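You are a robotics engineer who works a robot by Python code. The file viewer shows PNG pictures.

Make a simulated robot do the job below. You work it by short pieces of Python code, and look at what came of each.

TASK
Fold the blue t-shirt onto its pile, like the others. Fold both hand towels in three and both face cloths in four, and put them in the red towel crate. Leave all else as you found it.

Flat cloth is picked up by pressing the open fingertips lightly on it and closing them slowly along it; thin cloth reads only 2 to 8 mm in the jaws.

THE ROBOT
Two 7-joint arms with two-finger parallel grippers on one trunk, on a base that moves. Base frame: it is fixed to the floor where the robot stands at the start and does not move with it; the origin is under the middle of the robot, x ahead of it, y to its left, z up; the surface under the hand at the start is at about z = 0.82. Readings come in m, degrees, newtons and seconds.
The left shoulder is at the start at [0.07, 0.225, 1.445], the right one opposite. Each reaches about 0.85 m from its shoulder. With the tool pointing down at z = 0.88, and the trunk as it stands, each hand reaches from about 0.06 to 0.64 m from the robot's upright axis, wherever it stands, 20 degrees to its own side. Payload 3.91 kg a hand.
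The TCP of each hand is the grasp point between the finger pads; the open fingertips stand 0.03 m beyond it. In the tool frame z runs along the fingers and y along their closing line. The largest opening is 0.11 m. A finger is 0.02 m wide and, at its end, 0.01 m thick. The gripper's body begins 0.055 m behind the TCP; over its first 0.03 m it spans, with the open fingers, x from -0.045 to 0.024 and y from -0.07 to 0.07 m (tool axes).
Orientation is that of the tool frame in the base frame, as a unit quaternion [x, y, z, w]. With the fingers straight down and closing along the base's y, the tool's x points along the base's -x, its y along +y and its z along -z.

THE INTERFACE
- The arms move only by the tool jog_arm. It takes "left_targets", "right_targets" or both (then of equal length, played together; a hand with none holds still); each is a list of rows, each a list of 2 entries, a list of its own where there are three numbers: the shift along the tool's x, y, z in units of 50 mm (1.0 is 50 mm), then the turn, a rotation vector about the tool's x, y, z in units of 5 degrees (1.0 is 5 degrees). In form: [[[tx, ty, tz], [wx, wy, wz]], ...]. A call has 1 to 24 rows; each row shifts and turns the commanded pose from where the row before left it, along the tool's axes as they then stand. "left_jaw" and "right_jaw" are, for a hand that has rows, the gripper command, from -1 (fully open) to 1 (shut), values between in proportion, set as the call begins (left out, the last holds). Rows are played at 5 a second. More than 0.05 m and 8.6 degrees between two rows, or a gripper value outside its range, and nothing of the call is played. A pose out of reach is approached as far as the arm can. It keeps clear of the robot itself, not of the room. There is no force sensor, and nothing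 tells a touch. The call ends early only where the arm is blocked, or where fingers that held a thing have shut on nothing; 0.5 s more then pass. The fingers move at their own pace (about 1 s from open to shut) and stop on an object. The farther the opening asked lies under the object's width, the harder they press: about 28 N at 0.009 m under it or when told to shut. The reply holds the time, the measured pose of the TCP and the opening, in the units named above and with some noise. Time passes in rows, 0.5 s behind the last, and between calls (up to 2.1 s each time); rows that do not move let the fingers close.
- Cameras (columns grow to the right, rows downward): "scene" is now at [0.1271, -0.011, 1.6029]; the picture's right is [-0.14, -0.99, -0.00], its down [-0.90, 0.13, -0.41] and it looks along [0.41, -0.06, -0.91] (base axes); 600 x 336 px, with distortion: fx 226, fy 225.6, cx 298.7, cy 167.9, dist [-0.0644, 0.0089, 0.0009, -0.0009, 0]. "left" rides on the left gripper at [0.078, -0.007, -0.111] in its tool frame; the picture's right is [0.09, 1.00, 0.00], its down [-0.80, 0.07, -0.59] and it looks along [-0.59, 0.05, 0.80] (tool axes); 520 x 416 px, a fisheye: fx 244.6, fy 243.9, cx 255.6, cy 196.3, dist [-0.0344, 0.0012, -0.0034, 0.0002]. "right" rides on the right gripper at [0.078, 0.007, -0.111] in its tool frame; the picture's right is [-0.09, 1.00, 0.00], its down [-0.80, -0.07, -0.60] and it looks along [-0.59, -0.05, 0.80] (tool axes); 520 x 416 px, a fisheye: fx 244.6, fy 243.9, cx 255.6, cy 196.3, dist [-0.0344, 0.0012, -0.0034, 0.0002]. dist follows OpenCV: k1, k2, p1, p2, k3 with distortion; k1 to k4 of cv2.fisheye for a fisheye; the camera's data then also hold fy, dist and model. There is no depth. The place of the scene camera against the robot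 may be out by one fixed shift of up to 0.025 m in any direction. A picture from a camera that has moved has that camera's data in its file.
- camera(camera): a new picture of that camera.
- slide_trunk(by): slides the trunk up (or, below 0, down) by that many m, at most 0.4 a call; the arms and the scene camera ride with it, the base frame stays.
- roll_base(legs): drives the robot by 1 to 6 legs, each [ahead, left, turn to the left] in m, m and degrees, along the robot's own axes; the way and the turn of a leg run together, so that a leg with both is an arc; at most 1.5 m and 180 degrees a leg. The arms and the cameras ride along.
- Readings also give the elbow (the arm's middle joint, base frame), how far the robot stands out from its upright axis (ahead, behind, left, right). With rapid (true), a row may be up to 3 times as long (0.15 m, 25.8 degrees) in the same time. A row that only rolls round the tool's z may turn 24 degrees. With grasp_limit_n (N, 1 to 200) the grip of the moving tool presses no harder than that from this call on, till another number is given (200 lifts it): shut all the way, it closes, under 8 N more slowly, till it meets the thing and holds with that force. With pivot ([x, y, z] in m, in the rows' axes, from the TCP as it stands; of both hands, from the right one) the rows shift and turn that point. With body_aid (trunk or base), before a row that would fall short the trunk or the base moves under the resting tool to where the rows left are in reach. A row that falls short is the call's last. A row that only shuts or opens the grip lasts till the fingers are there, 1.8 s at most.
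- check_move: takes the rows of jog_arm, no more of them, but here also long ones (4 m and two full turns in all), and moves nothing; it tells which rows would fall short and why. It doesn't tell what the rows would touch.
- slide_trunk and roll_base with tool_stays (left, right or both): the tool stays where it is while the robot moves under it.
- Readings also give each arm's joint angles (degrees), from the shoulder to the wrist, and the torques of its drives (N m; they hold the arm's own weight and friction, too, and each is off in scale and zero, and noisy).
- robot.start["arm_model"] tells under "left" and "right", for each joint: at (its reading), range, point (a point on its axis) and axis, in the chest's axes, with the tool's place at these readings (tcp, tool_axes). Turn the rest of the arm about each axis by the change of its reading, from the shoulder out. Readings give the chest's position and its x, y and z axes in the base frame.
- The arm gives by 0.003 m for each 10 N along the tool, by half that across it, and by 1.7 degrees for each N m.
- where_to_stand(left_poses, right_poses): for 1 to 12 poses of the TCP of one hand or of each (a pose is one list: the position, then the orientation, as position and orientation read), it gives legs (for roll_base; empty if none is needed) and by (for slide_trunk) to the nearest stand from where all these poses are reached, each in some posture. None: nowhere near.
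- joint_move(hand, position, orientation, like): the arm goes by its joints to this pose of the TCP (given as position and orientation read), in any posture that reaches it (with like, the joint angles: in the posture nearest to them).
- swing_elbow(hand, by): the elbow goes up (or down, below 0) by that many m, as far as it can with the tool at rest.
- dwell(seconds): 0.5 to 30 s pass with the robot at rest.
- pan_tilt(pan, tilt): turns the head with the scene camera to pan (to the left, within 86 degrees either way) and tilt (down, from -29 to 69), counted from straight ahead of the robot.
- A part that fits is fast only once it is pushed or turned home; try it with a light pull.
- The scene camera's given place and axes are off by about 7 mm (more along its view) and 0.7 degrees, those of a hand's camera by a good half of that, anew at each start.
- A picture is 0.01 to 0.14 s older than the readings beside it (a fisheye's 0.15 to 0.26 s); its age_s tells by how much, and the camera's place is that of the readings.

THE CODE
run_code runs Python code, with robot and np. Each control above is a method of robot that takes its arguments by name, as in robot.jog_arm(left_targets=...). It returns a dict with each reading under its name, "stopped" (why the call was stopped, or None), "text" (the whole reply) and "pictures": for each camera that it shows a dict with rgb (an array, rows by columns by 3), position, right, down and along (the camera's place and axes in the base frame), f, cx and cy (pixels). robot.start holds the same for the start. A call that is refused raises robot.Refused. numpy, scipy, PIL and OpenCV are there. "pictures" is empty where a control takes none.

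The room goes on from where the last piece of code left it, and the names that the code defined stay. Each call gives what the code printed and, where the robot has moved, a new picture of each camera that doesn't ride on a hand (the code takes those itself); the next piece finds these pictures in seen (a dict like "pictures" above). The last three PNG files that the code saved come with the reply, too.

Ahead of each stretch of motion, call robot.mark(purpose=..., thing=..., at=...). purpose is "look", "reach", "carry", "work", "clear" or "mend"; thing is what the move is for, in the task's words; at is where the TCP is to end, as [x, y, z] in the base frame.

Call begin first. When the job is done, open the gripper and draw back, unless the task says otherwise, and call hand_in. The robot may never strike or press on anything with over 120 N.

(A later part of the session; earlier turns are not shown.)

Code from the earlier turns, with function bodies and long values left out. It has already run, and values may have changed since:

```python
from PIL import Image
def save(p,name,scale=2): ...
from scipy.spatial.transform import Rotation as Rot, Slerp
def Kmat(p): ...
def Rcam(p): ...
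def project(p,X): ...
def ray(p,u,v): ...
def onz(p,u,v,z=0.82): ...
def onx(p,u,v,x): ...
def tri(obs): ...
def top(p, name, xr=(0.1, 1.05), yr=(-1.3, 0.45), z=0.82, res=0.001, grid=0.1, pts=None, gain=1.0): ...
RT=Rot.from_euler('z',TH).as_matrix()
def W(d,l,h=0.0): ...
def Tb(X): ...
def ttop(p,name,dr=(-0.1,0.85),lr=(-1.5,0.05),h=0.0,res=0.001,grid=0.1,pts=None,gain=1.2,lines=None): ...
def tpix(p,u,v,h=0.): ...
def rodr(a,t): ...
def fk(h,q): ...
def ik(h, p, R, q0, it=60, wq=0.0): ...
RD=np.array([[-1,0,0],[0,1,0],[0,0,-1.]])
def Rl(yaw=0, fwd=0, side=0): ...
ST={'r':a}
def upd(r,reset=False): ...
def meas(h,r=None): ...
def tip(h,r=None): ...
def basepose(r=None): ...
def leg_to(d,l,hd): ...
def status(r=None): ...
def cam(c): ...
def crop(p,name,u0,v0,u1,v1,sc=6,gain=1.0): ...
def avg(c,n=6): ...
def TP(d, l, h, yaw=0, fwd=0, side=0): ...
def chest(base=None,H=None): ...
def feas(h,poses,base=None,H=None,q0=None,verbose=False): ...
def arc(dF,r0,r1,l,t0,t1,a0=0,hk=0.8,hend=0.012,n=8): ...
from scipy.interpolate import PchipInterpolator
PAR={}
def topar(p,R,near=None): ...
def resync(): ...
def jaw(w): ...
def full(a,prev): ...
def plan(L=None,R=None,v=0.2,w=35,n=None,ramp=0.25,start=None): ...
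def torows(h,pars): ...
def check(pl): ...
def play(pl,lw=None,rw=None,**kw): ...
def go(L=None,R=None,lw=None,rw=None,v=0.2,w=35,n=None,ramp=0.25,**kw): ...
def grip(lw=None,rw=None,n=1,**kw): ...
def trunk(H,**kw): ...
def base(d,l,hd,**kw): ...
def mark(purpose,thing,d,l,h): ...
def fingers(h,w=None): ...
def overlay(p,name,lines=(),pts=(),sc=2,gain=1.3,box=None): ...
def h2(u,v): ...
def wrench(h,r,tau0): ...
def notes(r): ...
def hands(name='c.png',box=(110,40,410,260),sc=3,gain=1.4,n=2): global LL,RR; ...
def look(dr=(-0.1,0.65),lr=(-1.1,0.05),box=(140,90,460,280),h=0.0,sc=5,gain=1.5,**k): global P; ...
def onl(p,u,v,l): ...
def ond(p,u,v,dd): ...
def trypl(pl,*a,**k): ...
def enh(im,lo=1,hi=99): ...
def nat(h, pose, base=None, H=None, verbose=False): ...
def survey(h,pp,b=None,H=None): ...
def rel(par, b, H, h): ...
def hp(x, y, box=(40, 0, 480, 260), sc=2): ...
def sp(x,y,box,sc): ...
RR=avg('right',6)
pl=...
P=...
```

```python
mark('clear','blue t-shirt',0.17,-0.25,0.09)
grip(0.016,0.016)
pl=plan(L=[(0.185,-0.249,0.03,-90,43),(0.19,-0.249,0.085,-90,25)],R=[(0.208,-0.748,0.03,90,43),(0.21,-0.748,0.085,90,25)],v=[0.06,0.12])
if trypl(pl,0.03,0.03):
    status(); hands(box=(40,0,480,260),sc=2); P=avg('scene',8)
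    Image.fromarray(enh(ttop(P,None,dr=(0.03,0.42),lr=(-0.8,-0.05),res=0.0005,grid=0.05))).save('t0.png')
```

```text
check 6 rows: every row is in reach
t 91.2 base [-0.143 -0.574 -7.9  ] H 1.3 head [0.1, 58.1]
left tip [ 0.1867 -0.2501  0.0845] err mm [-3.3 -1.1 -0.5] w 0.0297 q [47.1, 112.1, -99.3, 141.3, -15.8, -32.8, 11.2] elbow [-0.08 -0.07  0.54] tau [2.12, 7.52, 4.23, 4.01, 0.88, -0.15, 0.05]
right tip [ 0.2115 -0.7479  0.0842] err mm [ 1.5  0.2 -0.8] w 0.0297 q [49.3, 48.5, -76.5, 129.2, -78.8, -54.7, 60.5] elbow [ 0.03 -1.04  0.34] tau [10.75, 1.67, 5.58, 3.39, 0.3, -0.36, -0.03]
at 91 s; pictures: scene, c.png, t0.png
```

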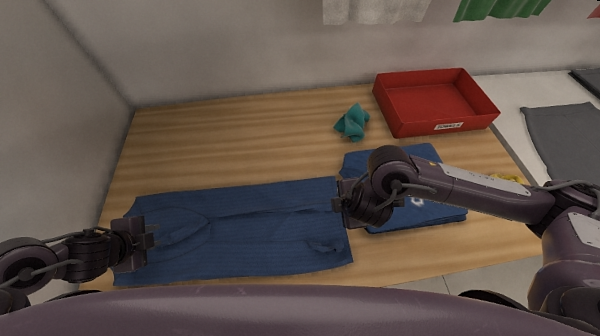

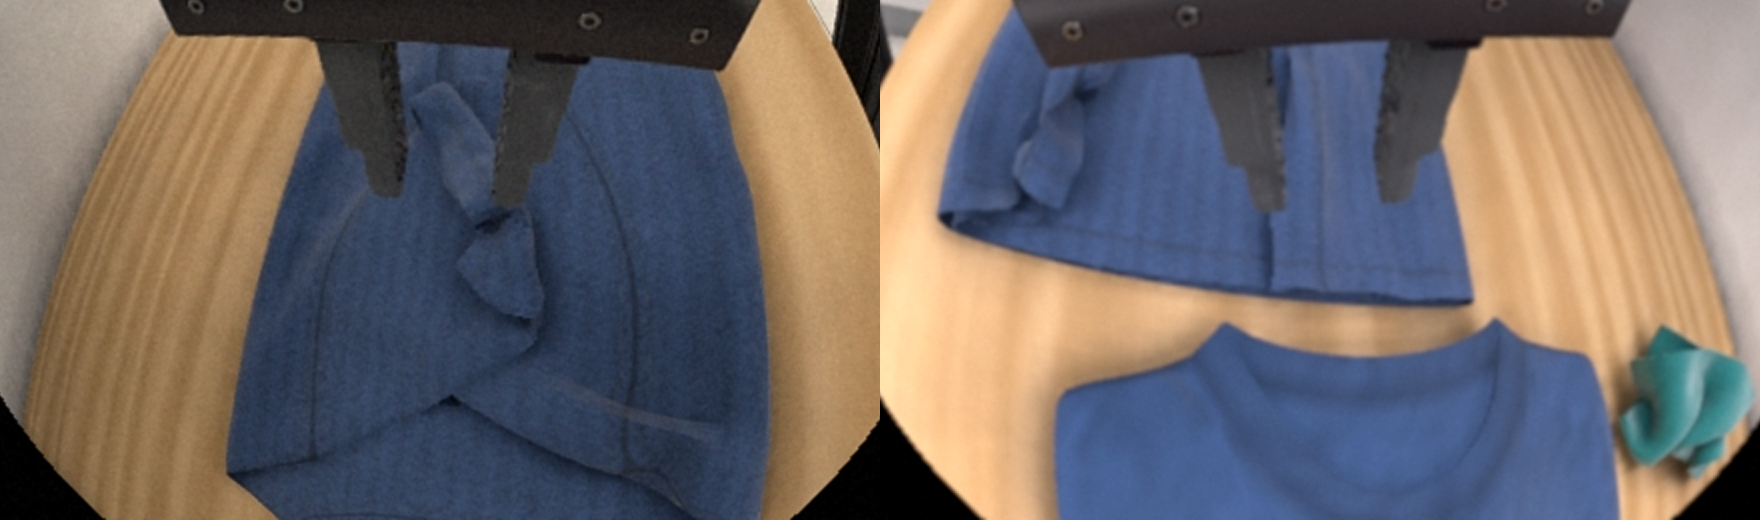

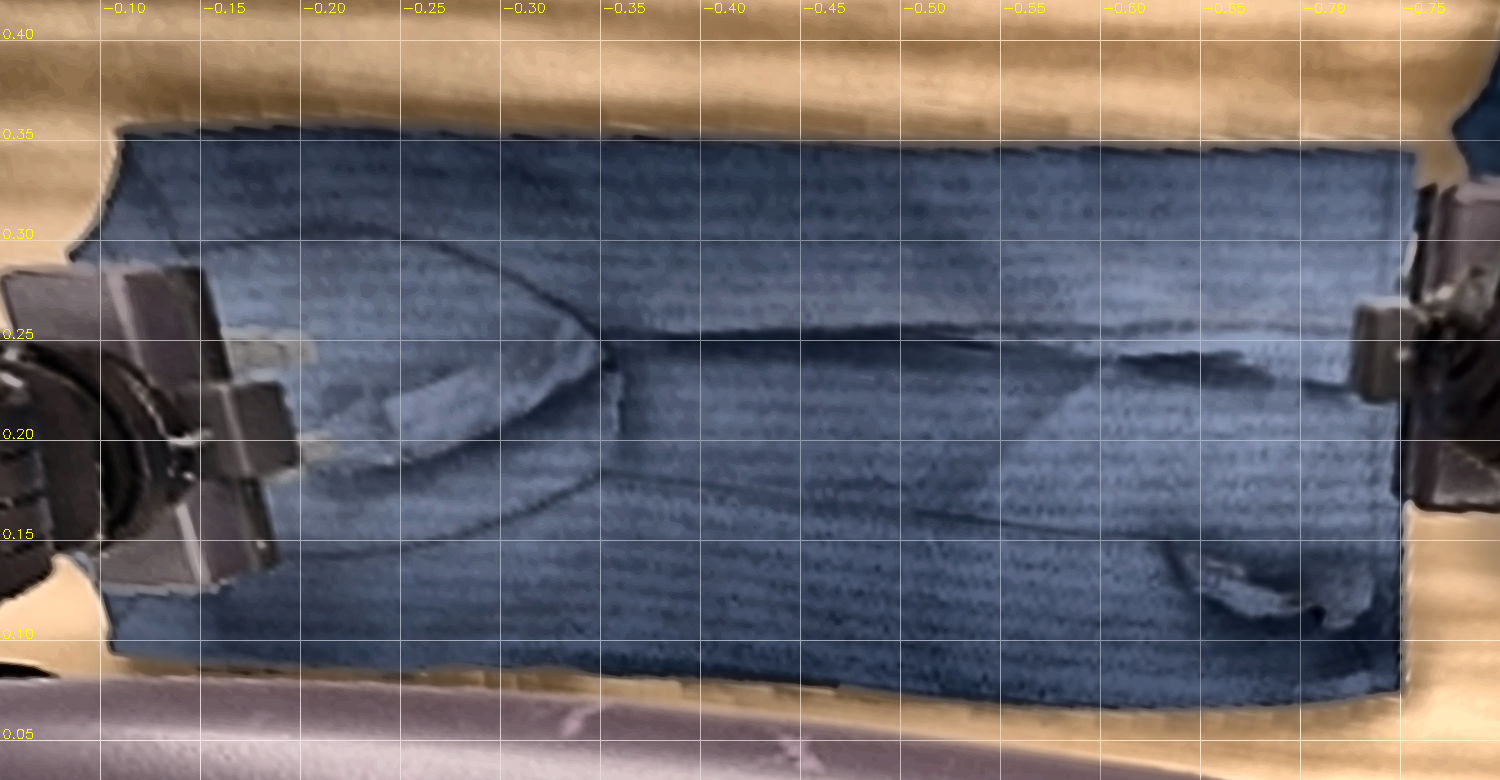

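```python
def parR(d,l,h,R,near=None):
    Rb=RT@R; return tuple(topar(W(d,l,h)-0.03*Rb[:,2],Rb,near))
def Rz(a): return Rot.from_euler('z',a,degrees=True).as_matrix()
def lean(az,tilt,yaw):
    # hand with this yaw whose fingers lean by tilt toward azimuth az (0 = ahead, 90 = left)
    return Rz(az)@Rot.from_euler('y',-tilt,degrees=True).as_matrix()@Rz(yaw-az)@RD
TS=np.array([-1.2,15,30,50,70,90]); CS=np.array([(0.222,-0.085),(0.18,-0.075),(0.13,-0.10),(0.08,-0.21),(0.055,-0.37),(0.05,-0.53)])
Cf=PchipInterpolator(TS,CS,axis=0)
def strip(th,t,s):
    a=np.radians(th); return Cf(th)+t*np.array([np.sin(a),-np.cos(a)])+s*np.array([np.cos(a),np.sin(a)])
def presspars(th,hl,hr,sep=0.0):
    a=strip(th,0.11-sep/2,0.0); b=strip(th,0.525+sep/2,-0.011)
    return parR(*a,hl,lean(0,0,th-90),th-90),parR(*b,hr,lean(th-90,18,th+90),th+90)
ths=np.linspace(-1.2,90,7)
pp=[presspars(t,0.004,0.006) for t in ths]; print(np.round(pp,3))
for b,H in[((-0.145,-0.59,12),1.3)]:
    for i,h in enumerate(('left','right')):
        ps=[TP(*PAR[h])]+[TP(*p[i]) for p in [presspars(t,0.004,0.006) for t in np.linspace(-1.2,90,14)]]
        E,Q=feas(h,ps,b,H); print(h,E.round(0)); print(Q[[0,1,5,9,14]].round(0))
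```

```text
[[[ 2.20000e-01 -1.95000e-01  4.00000e-03 -9.12000e+01 -0.00000e+00
   -0.00000e+00]
  [ 2.00000e-01 -6.10000e-01  6.00000e-03  8.88590e+01 -3.71000e-01
   -1.79960e+01]]

 [[ 2.10000e-01 -1.82000e-01  4.00000e-03 -7.60000e+01 -0.00000e+00
   -0.00000e+00]
  [ 2.99000e-01 -5.87000e-01  6.00000e-03  1.03340e+02  4.28700e+00
   -1.74980e+01]]

 [[ 1.86000e-01 -1.94000e-01  4.00000e-03 -6.08000e+01 -0.00000e+00
   -0.00000e+00]
  [ 3.79000e-01 -5.62000e-01  6.00000e-03  1.17992e+02  8.67100e+00
   -1.58350e+01]]

 [[ 1.68000e-01 -2.51000e-01  4.00000e-03 -4.56000e+01 -0.00000e+00
   -0.00000e+00]
  [ 4.51000e-01 -5.56000e-01  6.00000e-03  1.32964e+02  1.24860e+01
   -1.30700e+01]]

 [[ 1.60000e-01 -3.39000e-01  4.00000e-03 -3.04000e+01 -0.00000e+00
   -0.00000e+00]
  [ 5.12000e-01 -5.58000e-01  6.00000e-03  1.48330e+02  1.54580e+01
   -9.33700e+00]]

 [[ 1.59000e-01 -4.37000e-01  4.00000e-03 -1.52000e+01 -0.00000e+00
   -0.00000e+00]
  [ 5.57000e-01 -5.57000e-01  6.00000e-03  1.64057e+02  1.73500e+01
   -4.86900e+00]]

 [[ 1.60000e-01 -5.30000e-01  4.00000e-03  0.00000e+00 -0.00000e+00
   -0.00000e+00]
  [ 5.75000e-01 -5.41000e-01  6.00000e-03  1.80000e+02  1.80000e+01
   -0.00000e+00]]]
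left [0. 0. 0. 0. 0. 0. 0. 0. 0. 0. 0. 0. 0. 0. 0.]
[[ 60.  82. -89. 129. -44. -32.  20.]
 [ 65.  58. -91.  92. -68. -14.  18.]
 [ 61.  63. -88.  98. -67. -16.  46.]
 [ 57.  54. -87. 110. -73. -26.  94.]
 [ 60.  14. -95.  99. -82. -30. 162.]]
right [0. 0. 0. 0. 0. 0. 0. 0. 0. 0. 0. 0. 4. 7. 8.]
[[  44.   69.  -78.  141.  -72.  -58.   72.]
 [  78.   10. -115.   96.  -82.  -11.  102.]
 [  84.   -0. -123.   65.  -72.   -3.   54.]
 [  82.   -9. -137.   37.  -57.   12.   14.]
 [  72.  -12. -145.   11.  -42.   26.  -25.]]
at 91 s; pictures: none, as the robot has not moved
```

```python
def presspars(th,hl,hr,sep=0.0):
    a=strip(th,0.11-sep/2,0.0); b=strip(th,0.515+sep/2,-0.011)
    return parR(*a,hl,lean(0,0,th-90),th-90),parR(*b,hr,lean(th-90,25,th+90),th+90)
mark('reach','blue t-shirt',0.22,-0.195,0.005)
a,b=presspars(-1.2,0.035,0.04)
pl=plan(L=[a],R=[b],v=0.2,w=35)
if trypl(pl,0.11,0.11):
    status()
    base(-0.145,-0.595,12,tool_stays='both'); status(); print(ST['r']['stands out'])
    hands(box=(40,0,480,260),sc=2)
    pl2=plan(L=[presspars(t,0.004,0.006)[0] for t in np.linspace(-1.2,90,10)],R=[presspars(t,0.004,0.006)[1] for t in np.linspace(-1.2,90,10)],v=0.12); check(pl2)
```

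```text
check 7 rows: every row is in reach
t 93.9 base [-0.143 -0.574 -7.9  ] H 1.3001 head [0.1, 58.1]
left tip [ 0.2158 -0.1943  0.034 ] err mm [-3.9  0.6 -1. ] w 0.11 q [53.0, 91.9, -85.5, 114.3, -59.3, -11.9, 26.0] elbow [ 0.01 -0.06  0.48] tau [7.44, 8.21, 6.39, 2.01, -0.01, -0.04, 0.13]
right tip [ 0.2016 -0.6004  0.039 ] err mm [ 1.4 -1.  -0.9] w 0.11 q [86.9, -20.0, -122.1, 79.4, -83.5, 3.8, 92.7] elbow [ 0.18 -0.73  0.45] tau [13.46, -0.1, 5.56, -0.63, -0.86, -0.04, -0.03]
t 97.4 base [-0.146 -0.593 12.   ] H 1.3001 head [0.1, 58.1]
left tip [ 0.2173 -0.1945  0.0337] err mm [0. 0. 0.] w 0.11 q [60.6, 61.2, -80.3, 96.9, -75.1, -15.6, 19.1] elbow [-0.04 -0.08  0.4 ] tau [14.12, 4.26, 7.39, 2.06, 0.17, -0.01, 0.05]
right tip [ 0.202  -0.6002  0.039 ] err mm [0. 0. 0.] w 0.11 q [86.9, -0.4, -120.6, 93.8, -83.4, 2.0, 107.4] elbow [ 0.26 -0.72  0.45] tau [14.09, -0.64, 5.5, -0.22, -0.73, 0.02, -0.06]
[0.51, 0.26, 0.55, 0.29]
check 27 rows: every row is in reach
at 97 s; pictures: scene, c.png
```

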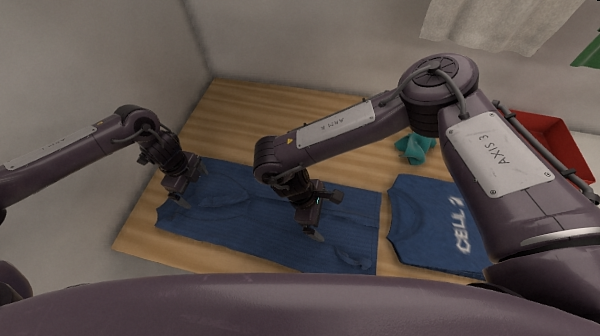

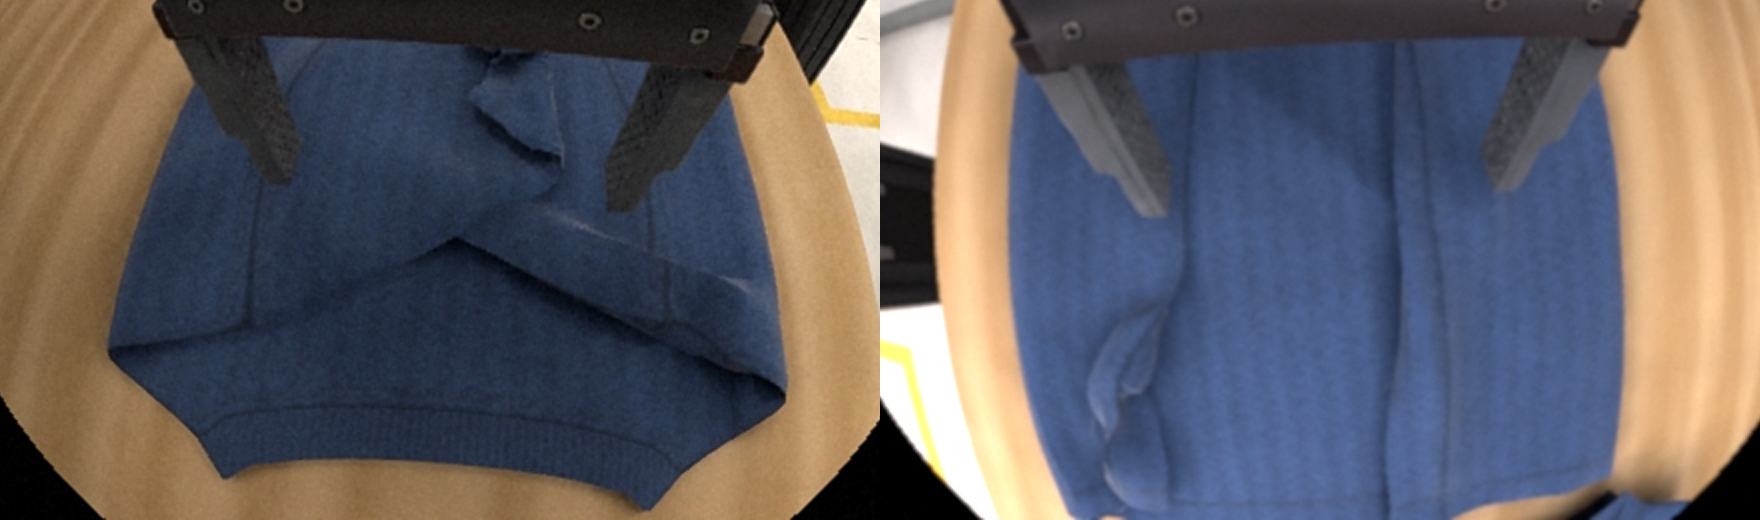

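```python
a,b=presspars(-1.2,0.002,0.0055)
go(L=[a],R=[b],v=0.04); status()
mark('work','blue t-shirt',0.16,-0.53,0.003)
ths=np.linspace(-1.2,25,4)[1:]
pl=plan(L=[presspars(t,0.002,0.0055,0.006)[0] for t in ths],R=[presspars(t,0.002,0.0055,0.006)[1] for t in ths],v=0.1)
play(pl); status(); hands(box=(40,0,480,260),sc=2); look(dr=(-0.05,0.8),box=(120,70,440,290),sc=4)
```

```text
t 98.9 base [-0.146 -0.593 11.9  ] H 1.3038 head [0.1, 58.1]
left tip [ 0.2193 -0.1952  0.0046] err mm [-0.4 -0.3  2.6] w 0.11 q [57.9, 58.8, -81.9, 92.4, -70.4, -17.0, 16.3] elbow [-0.03 -0.09  0.4 ] tau [12.13, 2.59, 5.41, 2.14, 0.1, 0.22, -0.04]
right tip [ 0.2    -0.6001  0.0077] err mm [-0.3 -0.5  2.2] w 0.11 q [86.9, -5.4, -128.9, 89.9, -75.2, 4.5, 108.1] elbow [ 0.25 -0.7   0.45] tau [12.14, -0.6, 4.43, -0.45, 0.18, -0.12, -0.1]
t 101.3 base [-0.146 -0.593 11.9  ] H 1.3001 head [0.1, 58.1]
left tip [ 0.1924 -0.1849  0.0045] err mm [1.  0.  2.5] w 0.1098 q [53.9, 64.2, -78.6, 97.6, -69.9, -17.8, 41.7] elbow [-0.06 -0.08  0.4 ] tau [10.05, 4.94, 5.36, 2.3, 0.0, 0.15, 0.13]
right tip [ 0.3542 -0.5618  0.008 ] err mm [-0.9  0.4  2.5] w 0.11 q [87.2, -11.0, -133.9, 64.0, -71.8, 4.5, 64.7] elbow [ 0.24 -0.67  0.45] tau [15.65, -0.04, 3.44, -2.35, -0.16, -0.39, -0.16]
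at 102 s; pictures: scene, c.png, t0.png, s.png
```

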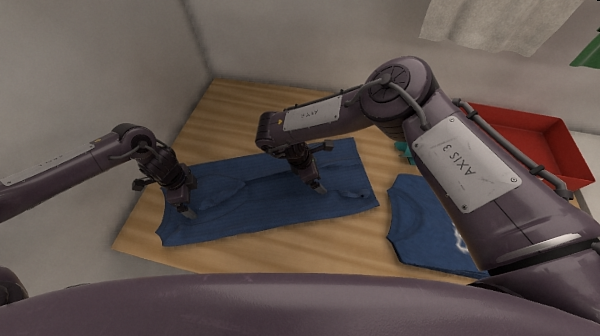

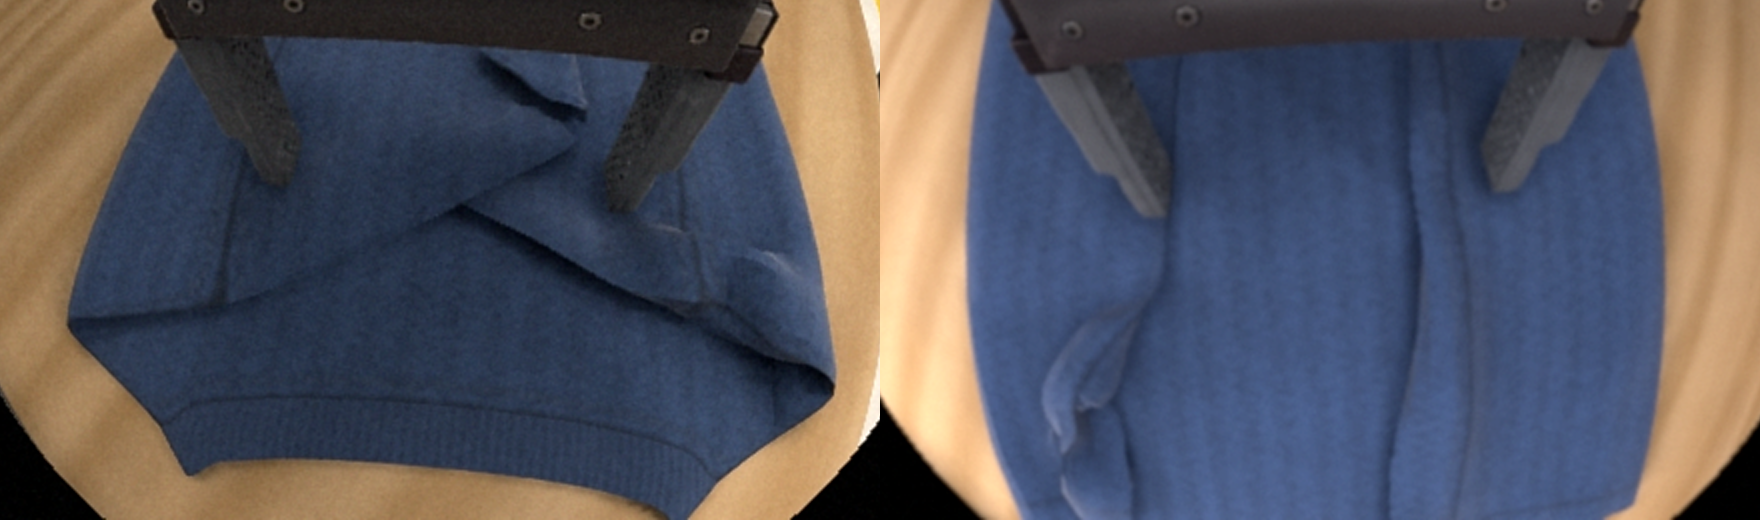

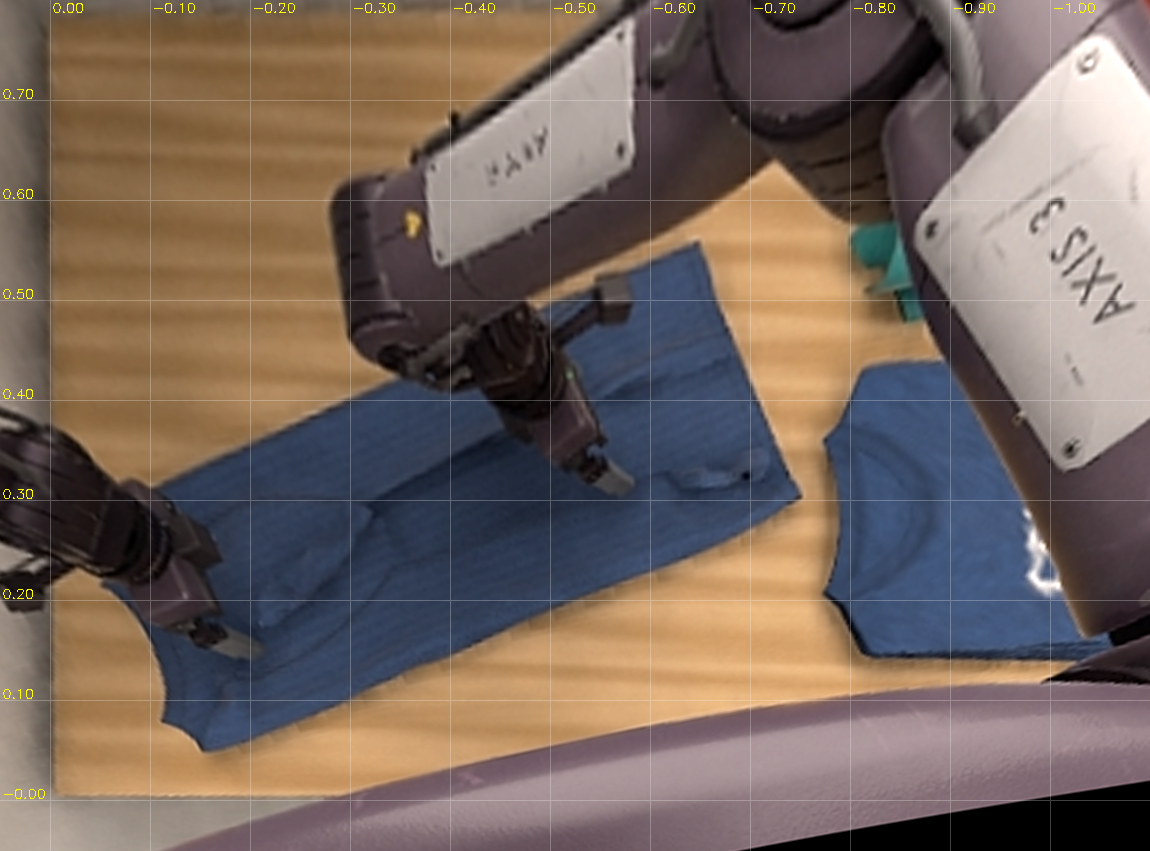

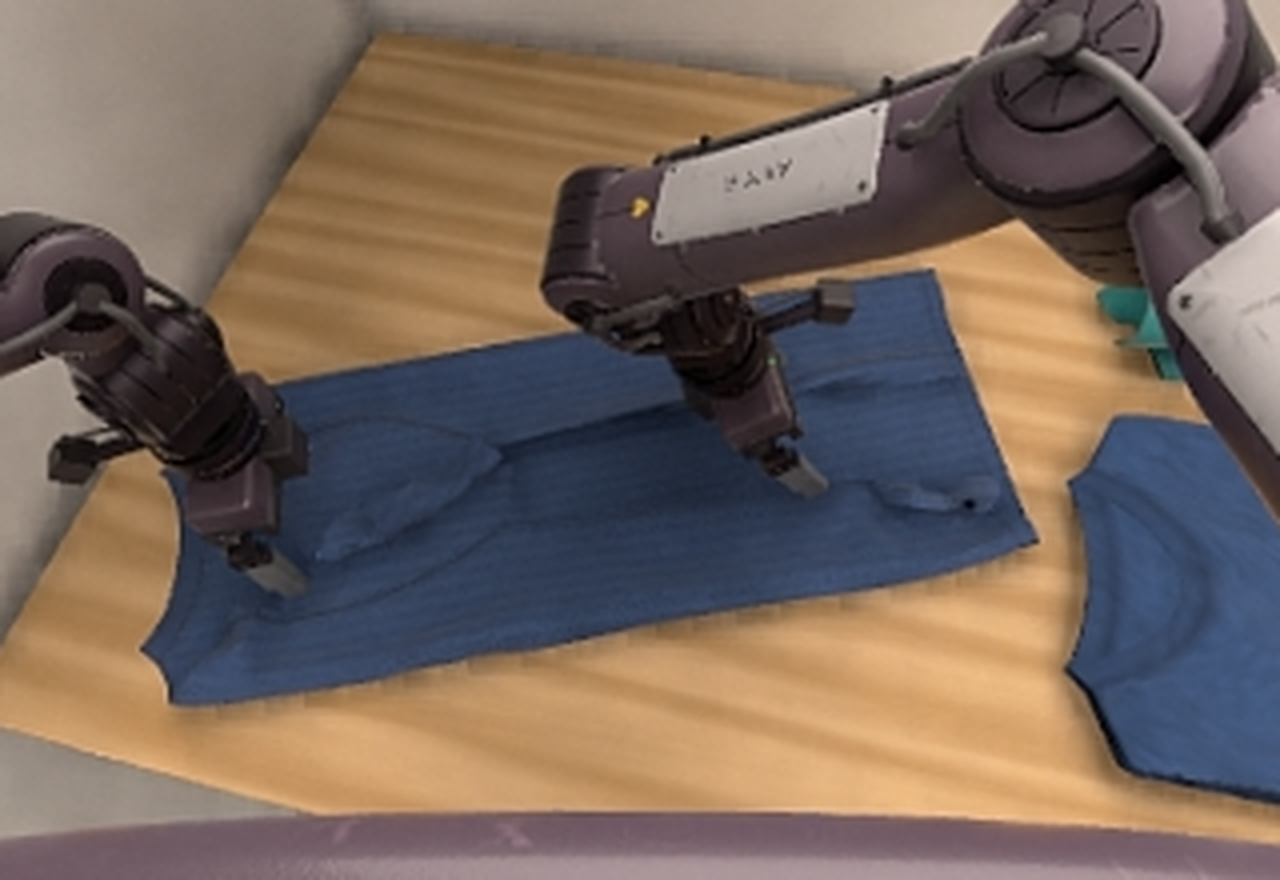

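```python
ths=np.linspace(25,90,8)[1:]
pl=plan(L=[presspars(t,0.002,0.0055,0.006)[0] for t in ths],R=[presspars(t,0.002,0.0055,0.006)[1] for t in ths],v=0.12)
if trypl(pl):
    status(); hands(box=(40,0,480,260),sc=2); look(dr=(-0.05,0.8),box=(160,70,480,290),sc=4)
```

```text
check 19 rows: every row is in reach
t 105.7 base [-0.146 -0.593 11.9  ] H 1.3 head [0.1, 58.1]
left tip [ 0.1572 -0.5303  0.0043] err mm [ 0.2 -0.3  2.3] w 0.1096 q [68.7, 13.2, -104.6, 102.7, -75.5, -24.7, 167.0] elbow [ 0.13 -0.25  0.37] tau [11.47, -2.7, 5.22, 3.57, 0.56, 0.17, -0.03]
right tip [ 0.5702 -0.5411  0.008 ] err mm [ 2.2 -0.1  2.5] w 0.11 q [77.3, -3.8, -125.5, 29.9, -45.7, 0.6, -31.3] elbow [ 0.24 -0.7   0.4 ] tau [17.4, -1.79, 2.65, -2.2, 0.56, 0.2, -0.13]
at 106 s; pictures: scene, c.png, t0.png, s.png
```

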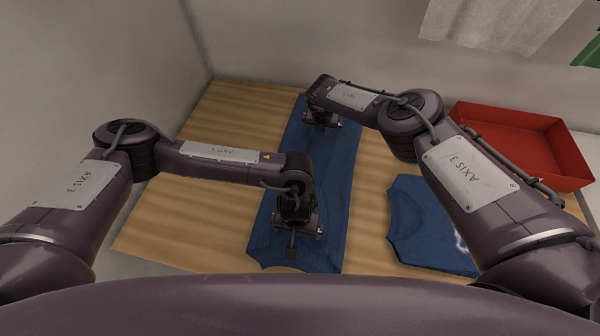

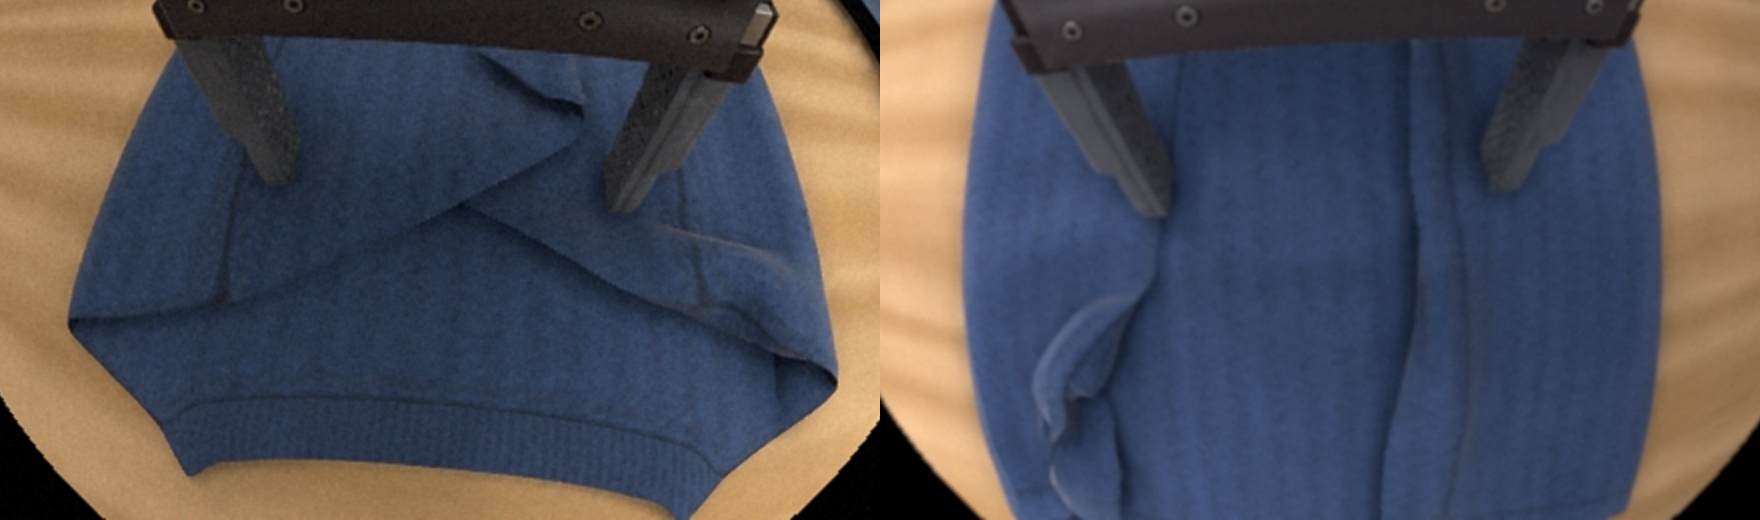

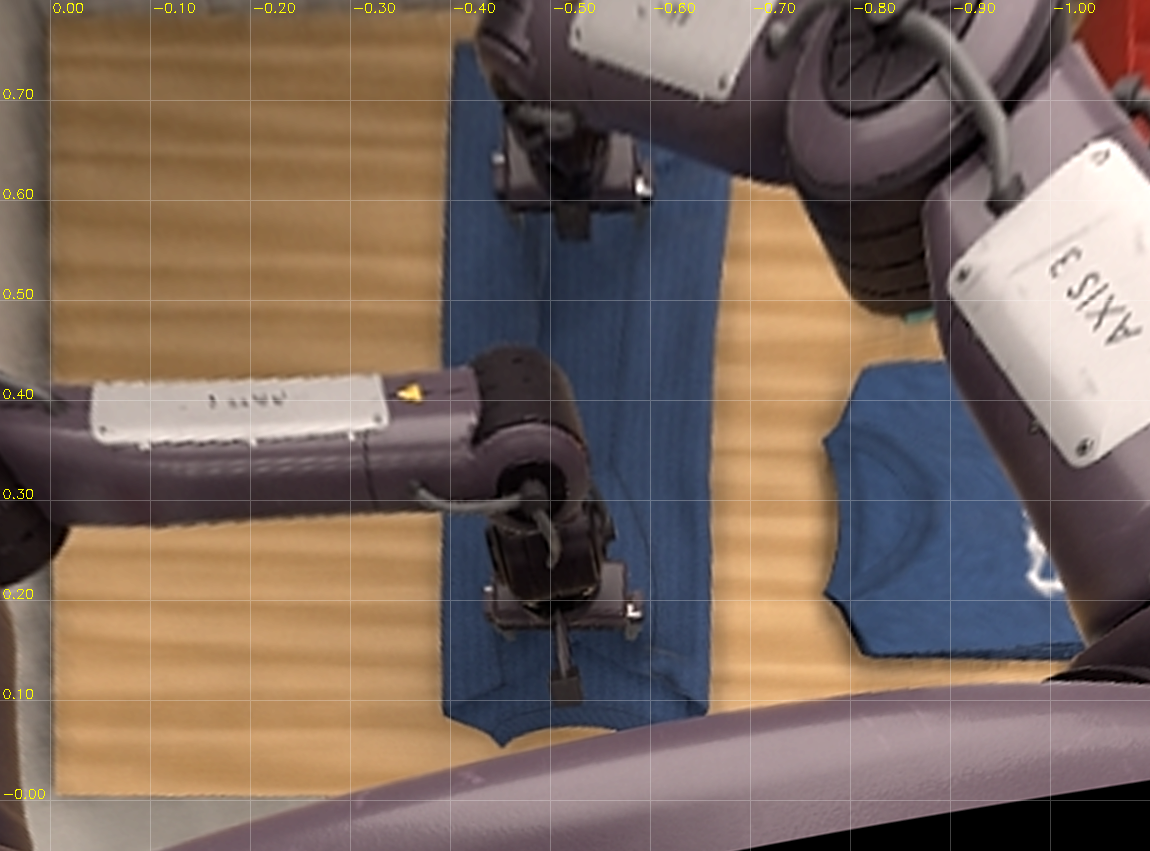

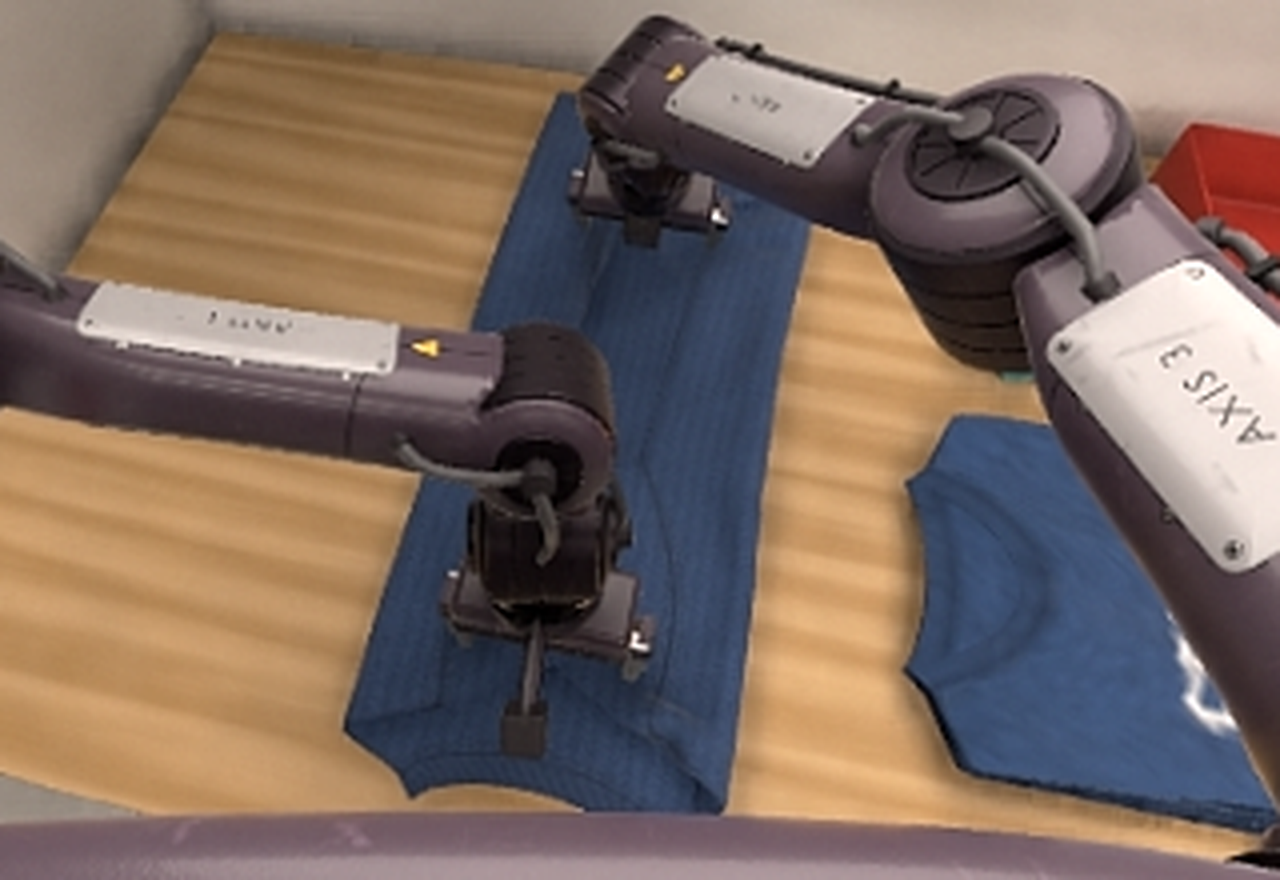

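```python
print(tpix(*hp(68,325),0.003).round(3),tpix(*hp(838,384),0.003).round(3),tpix(*hp(190,476),0.002).round(3), tpix(*hp(1630,510),0.003).round(3))
mark('reach','blue t-shirt',0.10,-0.42,0.01)
trunk(1.444); base(-0.40,-0.55,0); status()
pl=plan(L=[(0.085,-0.42,0.04,0,48,0)],R=[(0.085,-0.633,0.04,180,48,0)],v=0.22,w=35)
c=check(pl)
look(dr=(-0.05,0.8),box=(160,70,480,290),sc=4)
```

```text
[ 0.083 -0.399  0.003] [ 0.082 -0.676  0.003] [ 0.048 -0.463  0.002] [ 0.748 -0.409  0.003]
t 110.8 base [-0.396 -0.552  0.   ] H 1.4438 head [0.1, 58.1]
left tip [-0.0857 -0.5525  0.1462] err mm [0. 0. 0.] w 0.11 q [68.8, 13.0, -105.2, 102.6, -75.1, -24.6, 167.2] elbow [-0.05 -0.28  0.51] tau [14.73, -2.67, 6.8, 3.7, 0.15, 0.1, 0.03]
right tip [ 0.3158 -0.6472  0.1491] err mm [0. 0. 0.] w 0.11 q [76.9, -3.4, -124.4, 30.3, -45.9, -0.4, -32.2] elbow [-0.04 -0.74  0.54] tau [20.97, -0.92, 2.77, -3.31, 0.59, -0.36, -0.05]
check 9 rows: every row is in reach
at 111 s; pictures: scene, t0.png, s.png
```

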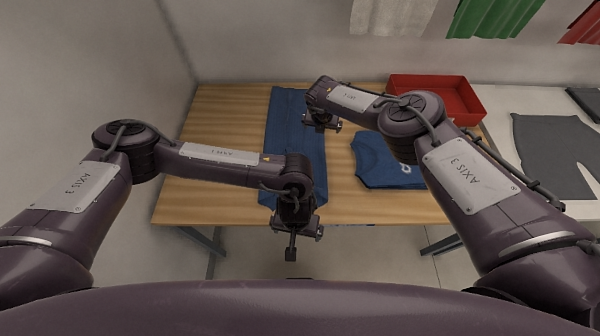

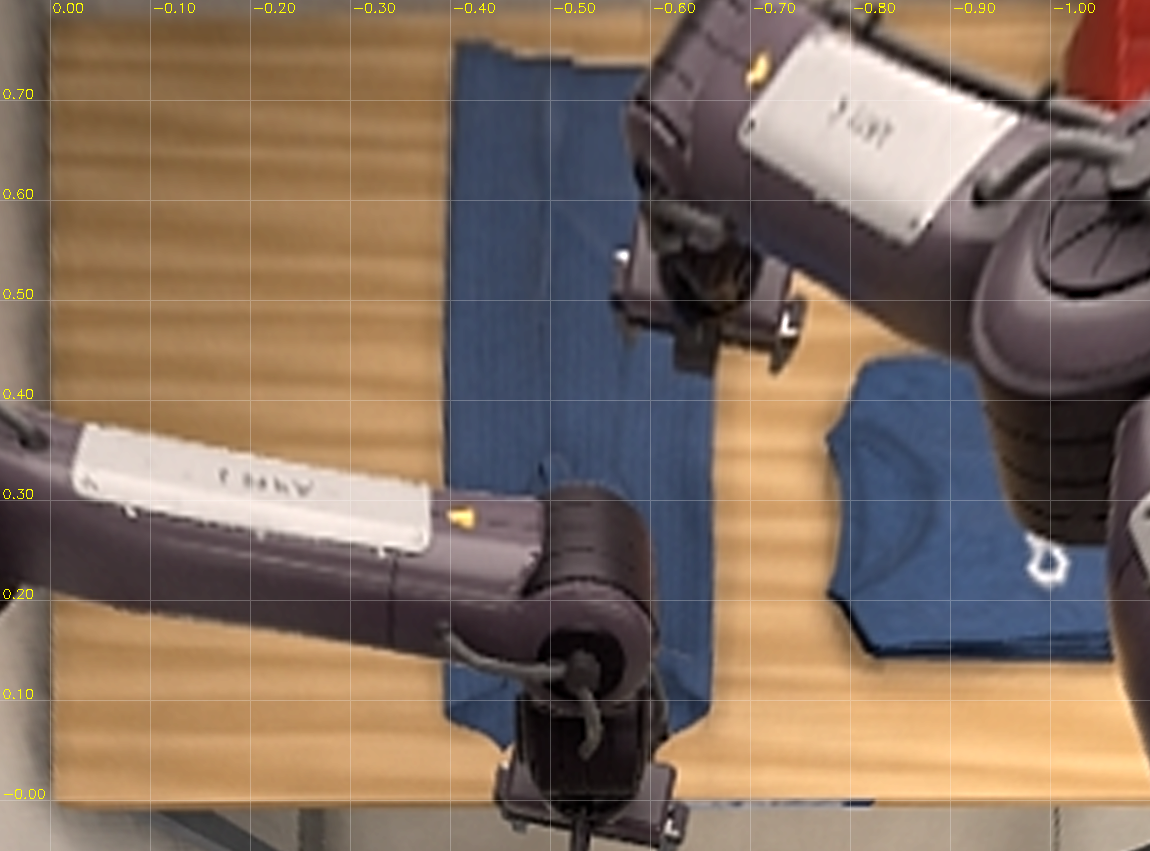

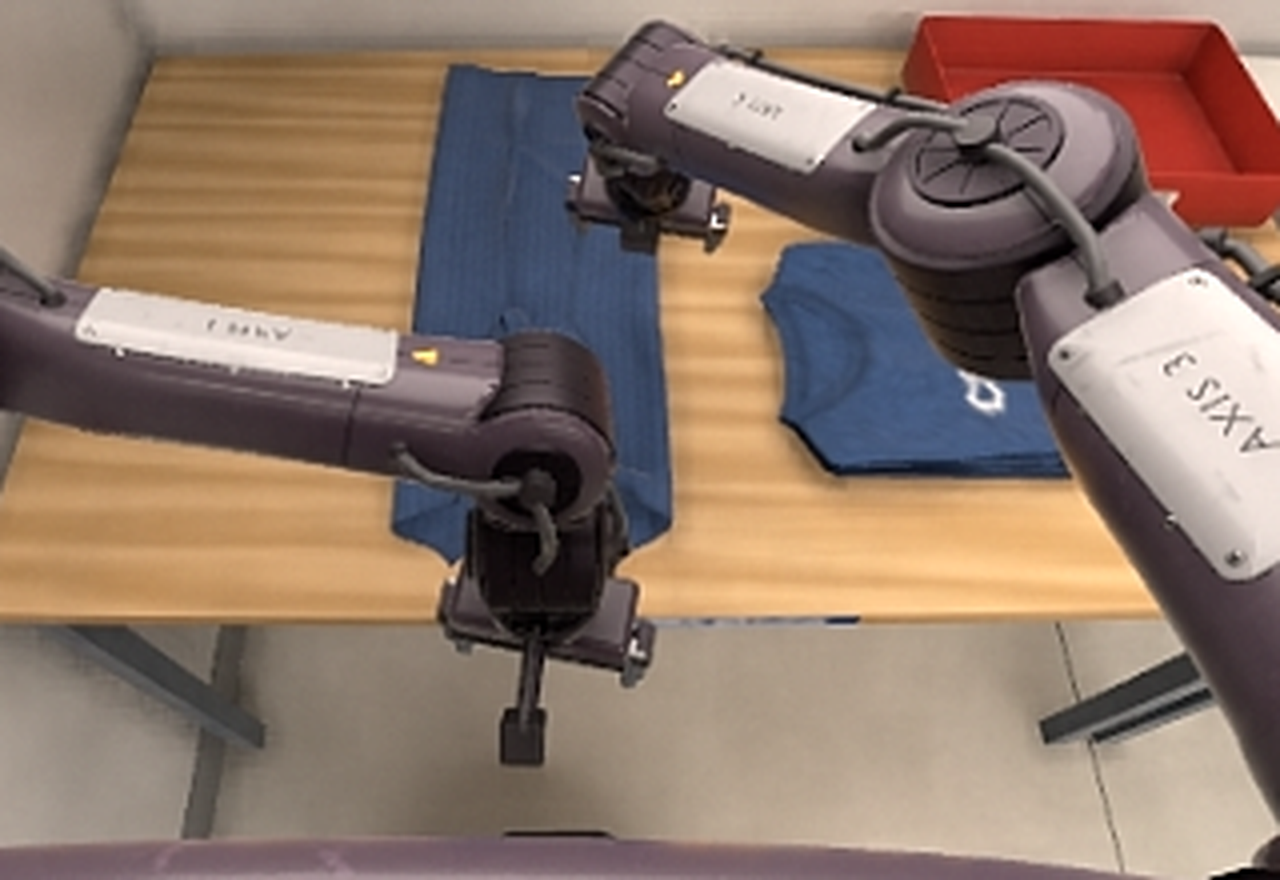

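```python
pl=plan(L=[(0.09,-0.423,0.04,0,55,0)],R=[(0.09,-0.642,0.04,180,55,0)],v=0.2,w=35)
if trypl(pl,0.042,0.042):
    status(); print(ST['r']['stands out']); hands(box=(40,0,480,260),sc=2)
    Image.fromarray(np.hstack([ttop(LL,None,dr=(0,0.2),lr=(-0.55,-0.33),res=0.0003,grid=0.02,h=0.003,gain=1.6),ttop(RR,None,dr=(0,0.2),lr=(-0.75,-0.53),res=0.0003,grid=0.02,h=0.003,gain=1.4)])).save('t1.png')
    look(dr=(-0.05,0.8),box=(160,70,480,290),sc=4)
```

```text
check 11 rows: every row is in reach
t 114.0 base [-0.396 -0.552  0.   ] H 1.4442 head [0.1, 58.1]
left tip [ 0.0904 -0.423   0.0402] err mm [0.4 0.1 0.2] w 0.0421 q [61.0, 18.6, -147.4, 81.6, 28.7, -63.4, 118.6] elbow [-0.08 -0.24  0.47] tau [14.35, -0.24, 3.57, 2.44, 1.07, -0.33, 0.07]
right tip [ 0.0885 -0.6419  0.0408] err mm [-1.5  0.1  0.8] w 0.0421 q [60.0, 14.5, -144.1, 80.3, 21.9, -66.3, -57.6] elbow [-0.08 -0.84  0.46] tau [13.16, -0.76, 3.64, 1.27, 1.09, -0.54, -0.04]
[0.49, 0.26, 0.39, 0.36]
at 114 s; pictures: scene, t1.png, t0.png, s.png
```

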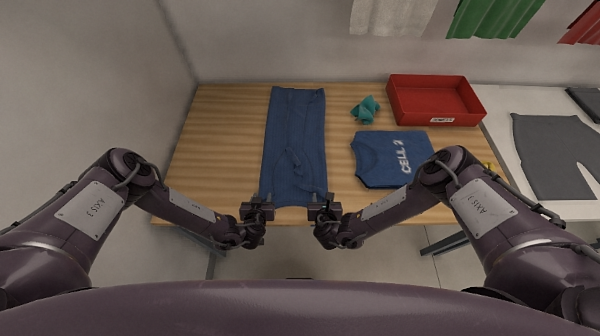

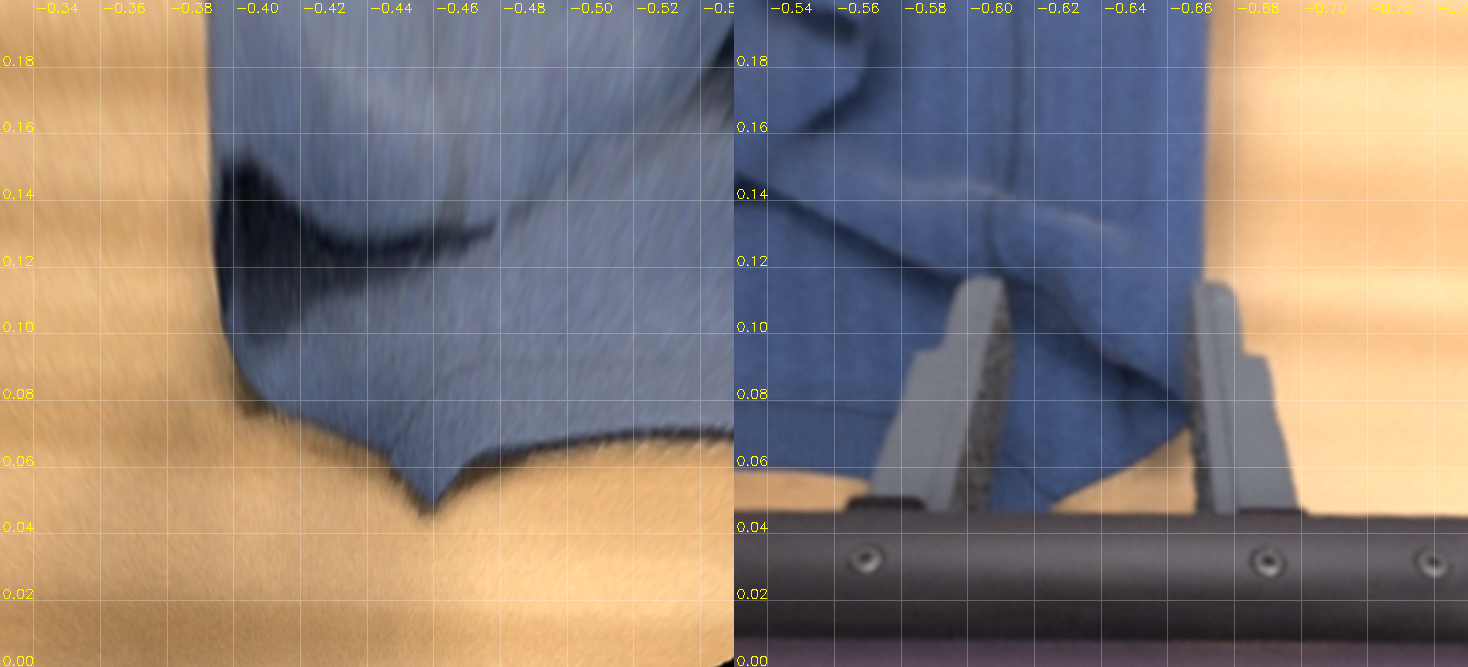

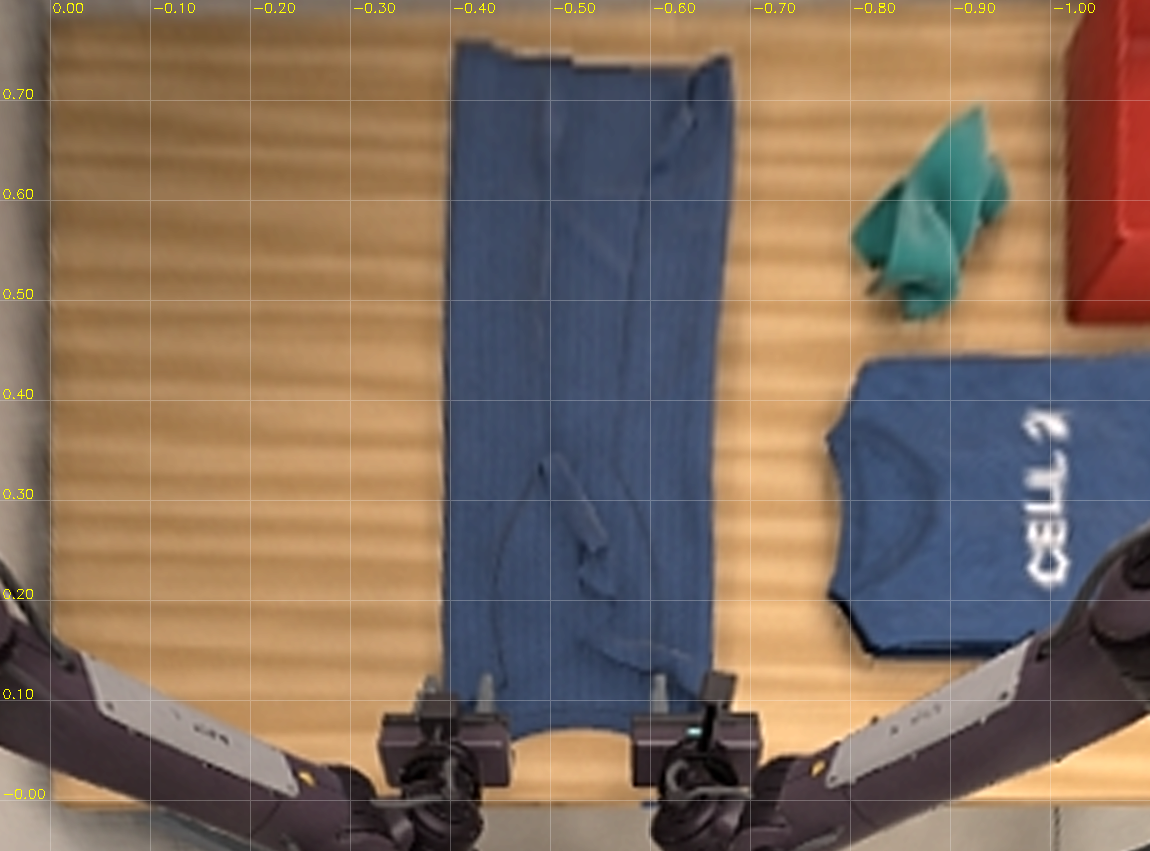

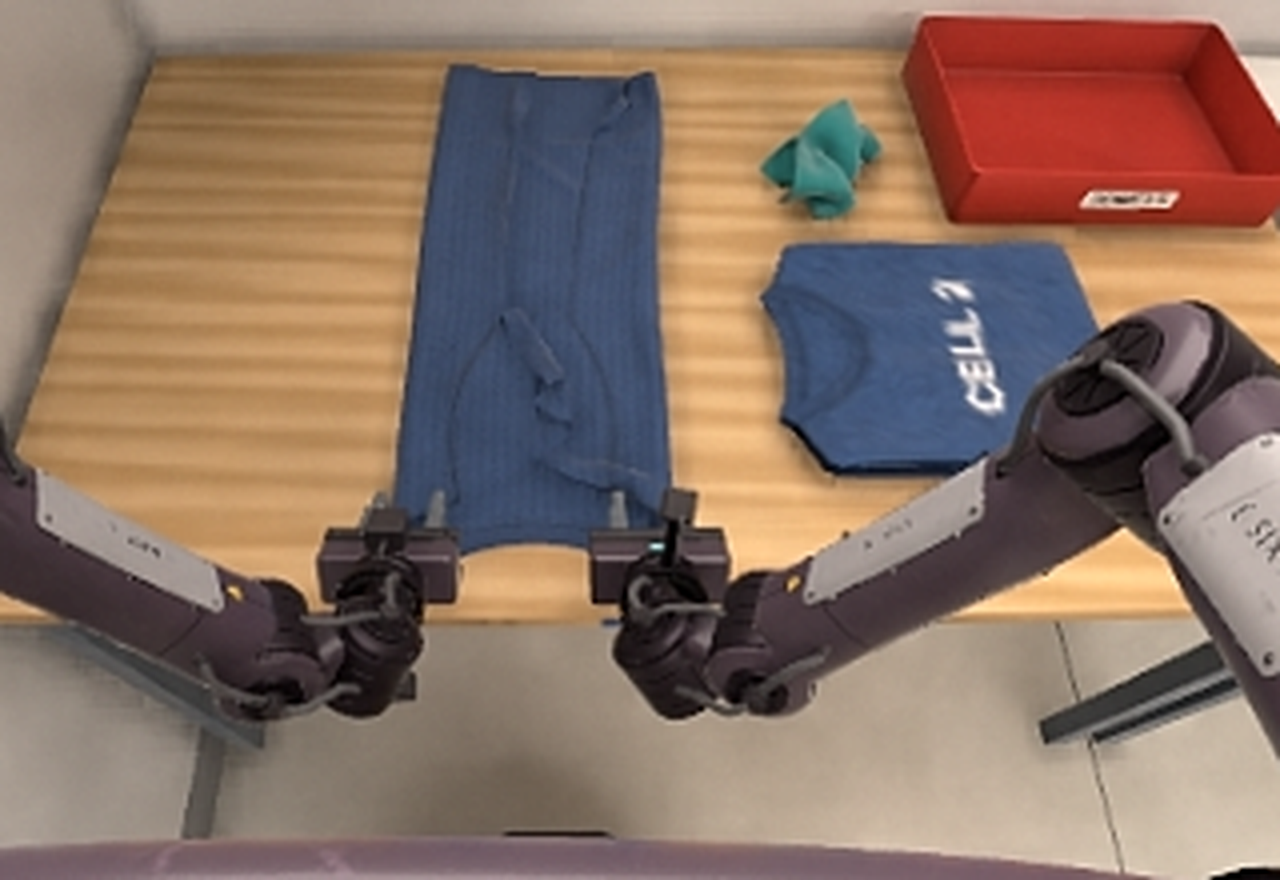

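```python
pl=plan(L=[(0.101,-0.412,0.022,0,55,0),(0.103,-0.412,0.007,0,55,0)],R=[(0.099,-0.651,0.022,180,55,0),(0.101,-0.651,0.007,180,55,0)],v=[0.06,0.03])
if trypl(pl):
    status(); hands('c0.png')
```

```text
check 6 rows: every row is in reach
t 115.5 base [-0.396 -0.552  0.   ] H 1.4447 head [0.1, 58.1]
left tip [ 0.1041 -0.4126  0.0108] err mm [ 1.  -0.5  3.6] w 0.0421 q [51.4, 20.8, -138.6, 70.6, 33.4, -54.8, 109.6] elbow [-0.11 -0.23  0.43] tau [8.85, -0.06, 1.86, 2.08, -0.28, 0.41, -0.11]
right tip [ 0.0993 -0.6504  0.01  ] err mm [-1.8  0.6  2.9] w 0.0421 q [50.9, 15.9, -137.5, 69.3, 29.0, -58.5, -67.8] elbow [-0.11 -0.85  0.43] tau [9.52, 0.27, 2.16, 0.98, 0.3, -0.08, -0.14]
at 116 s; pictures: scene, c0.png
```

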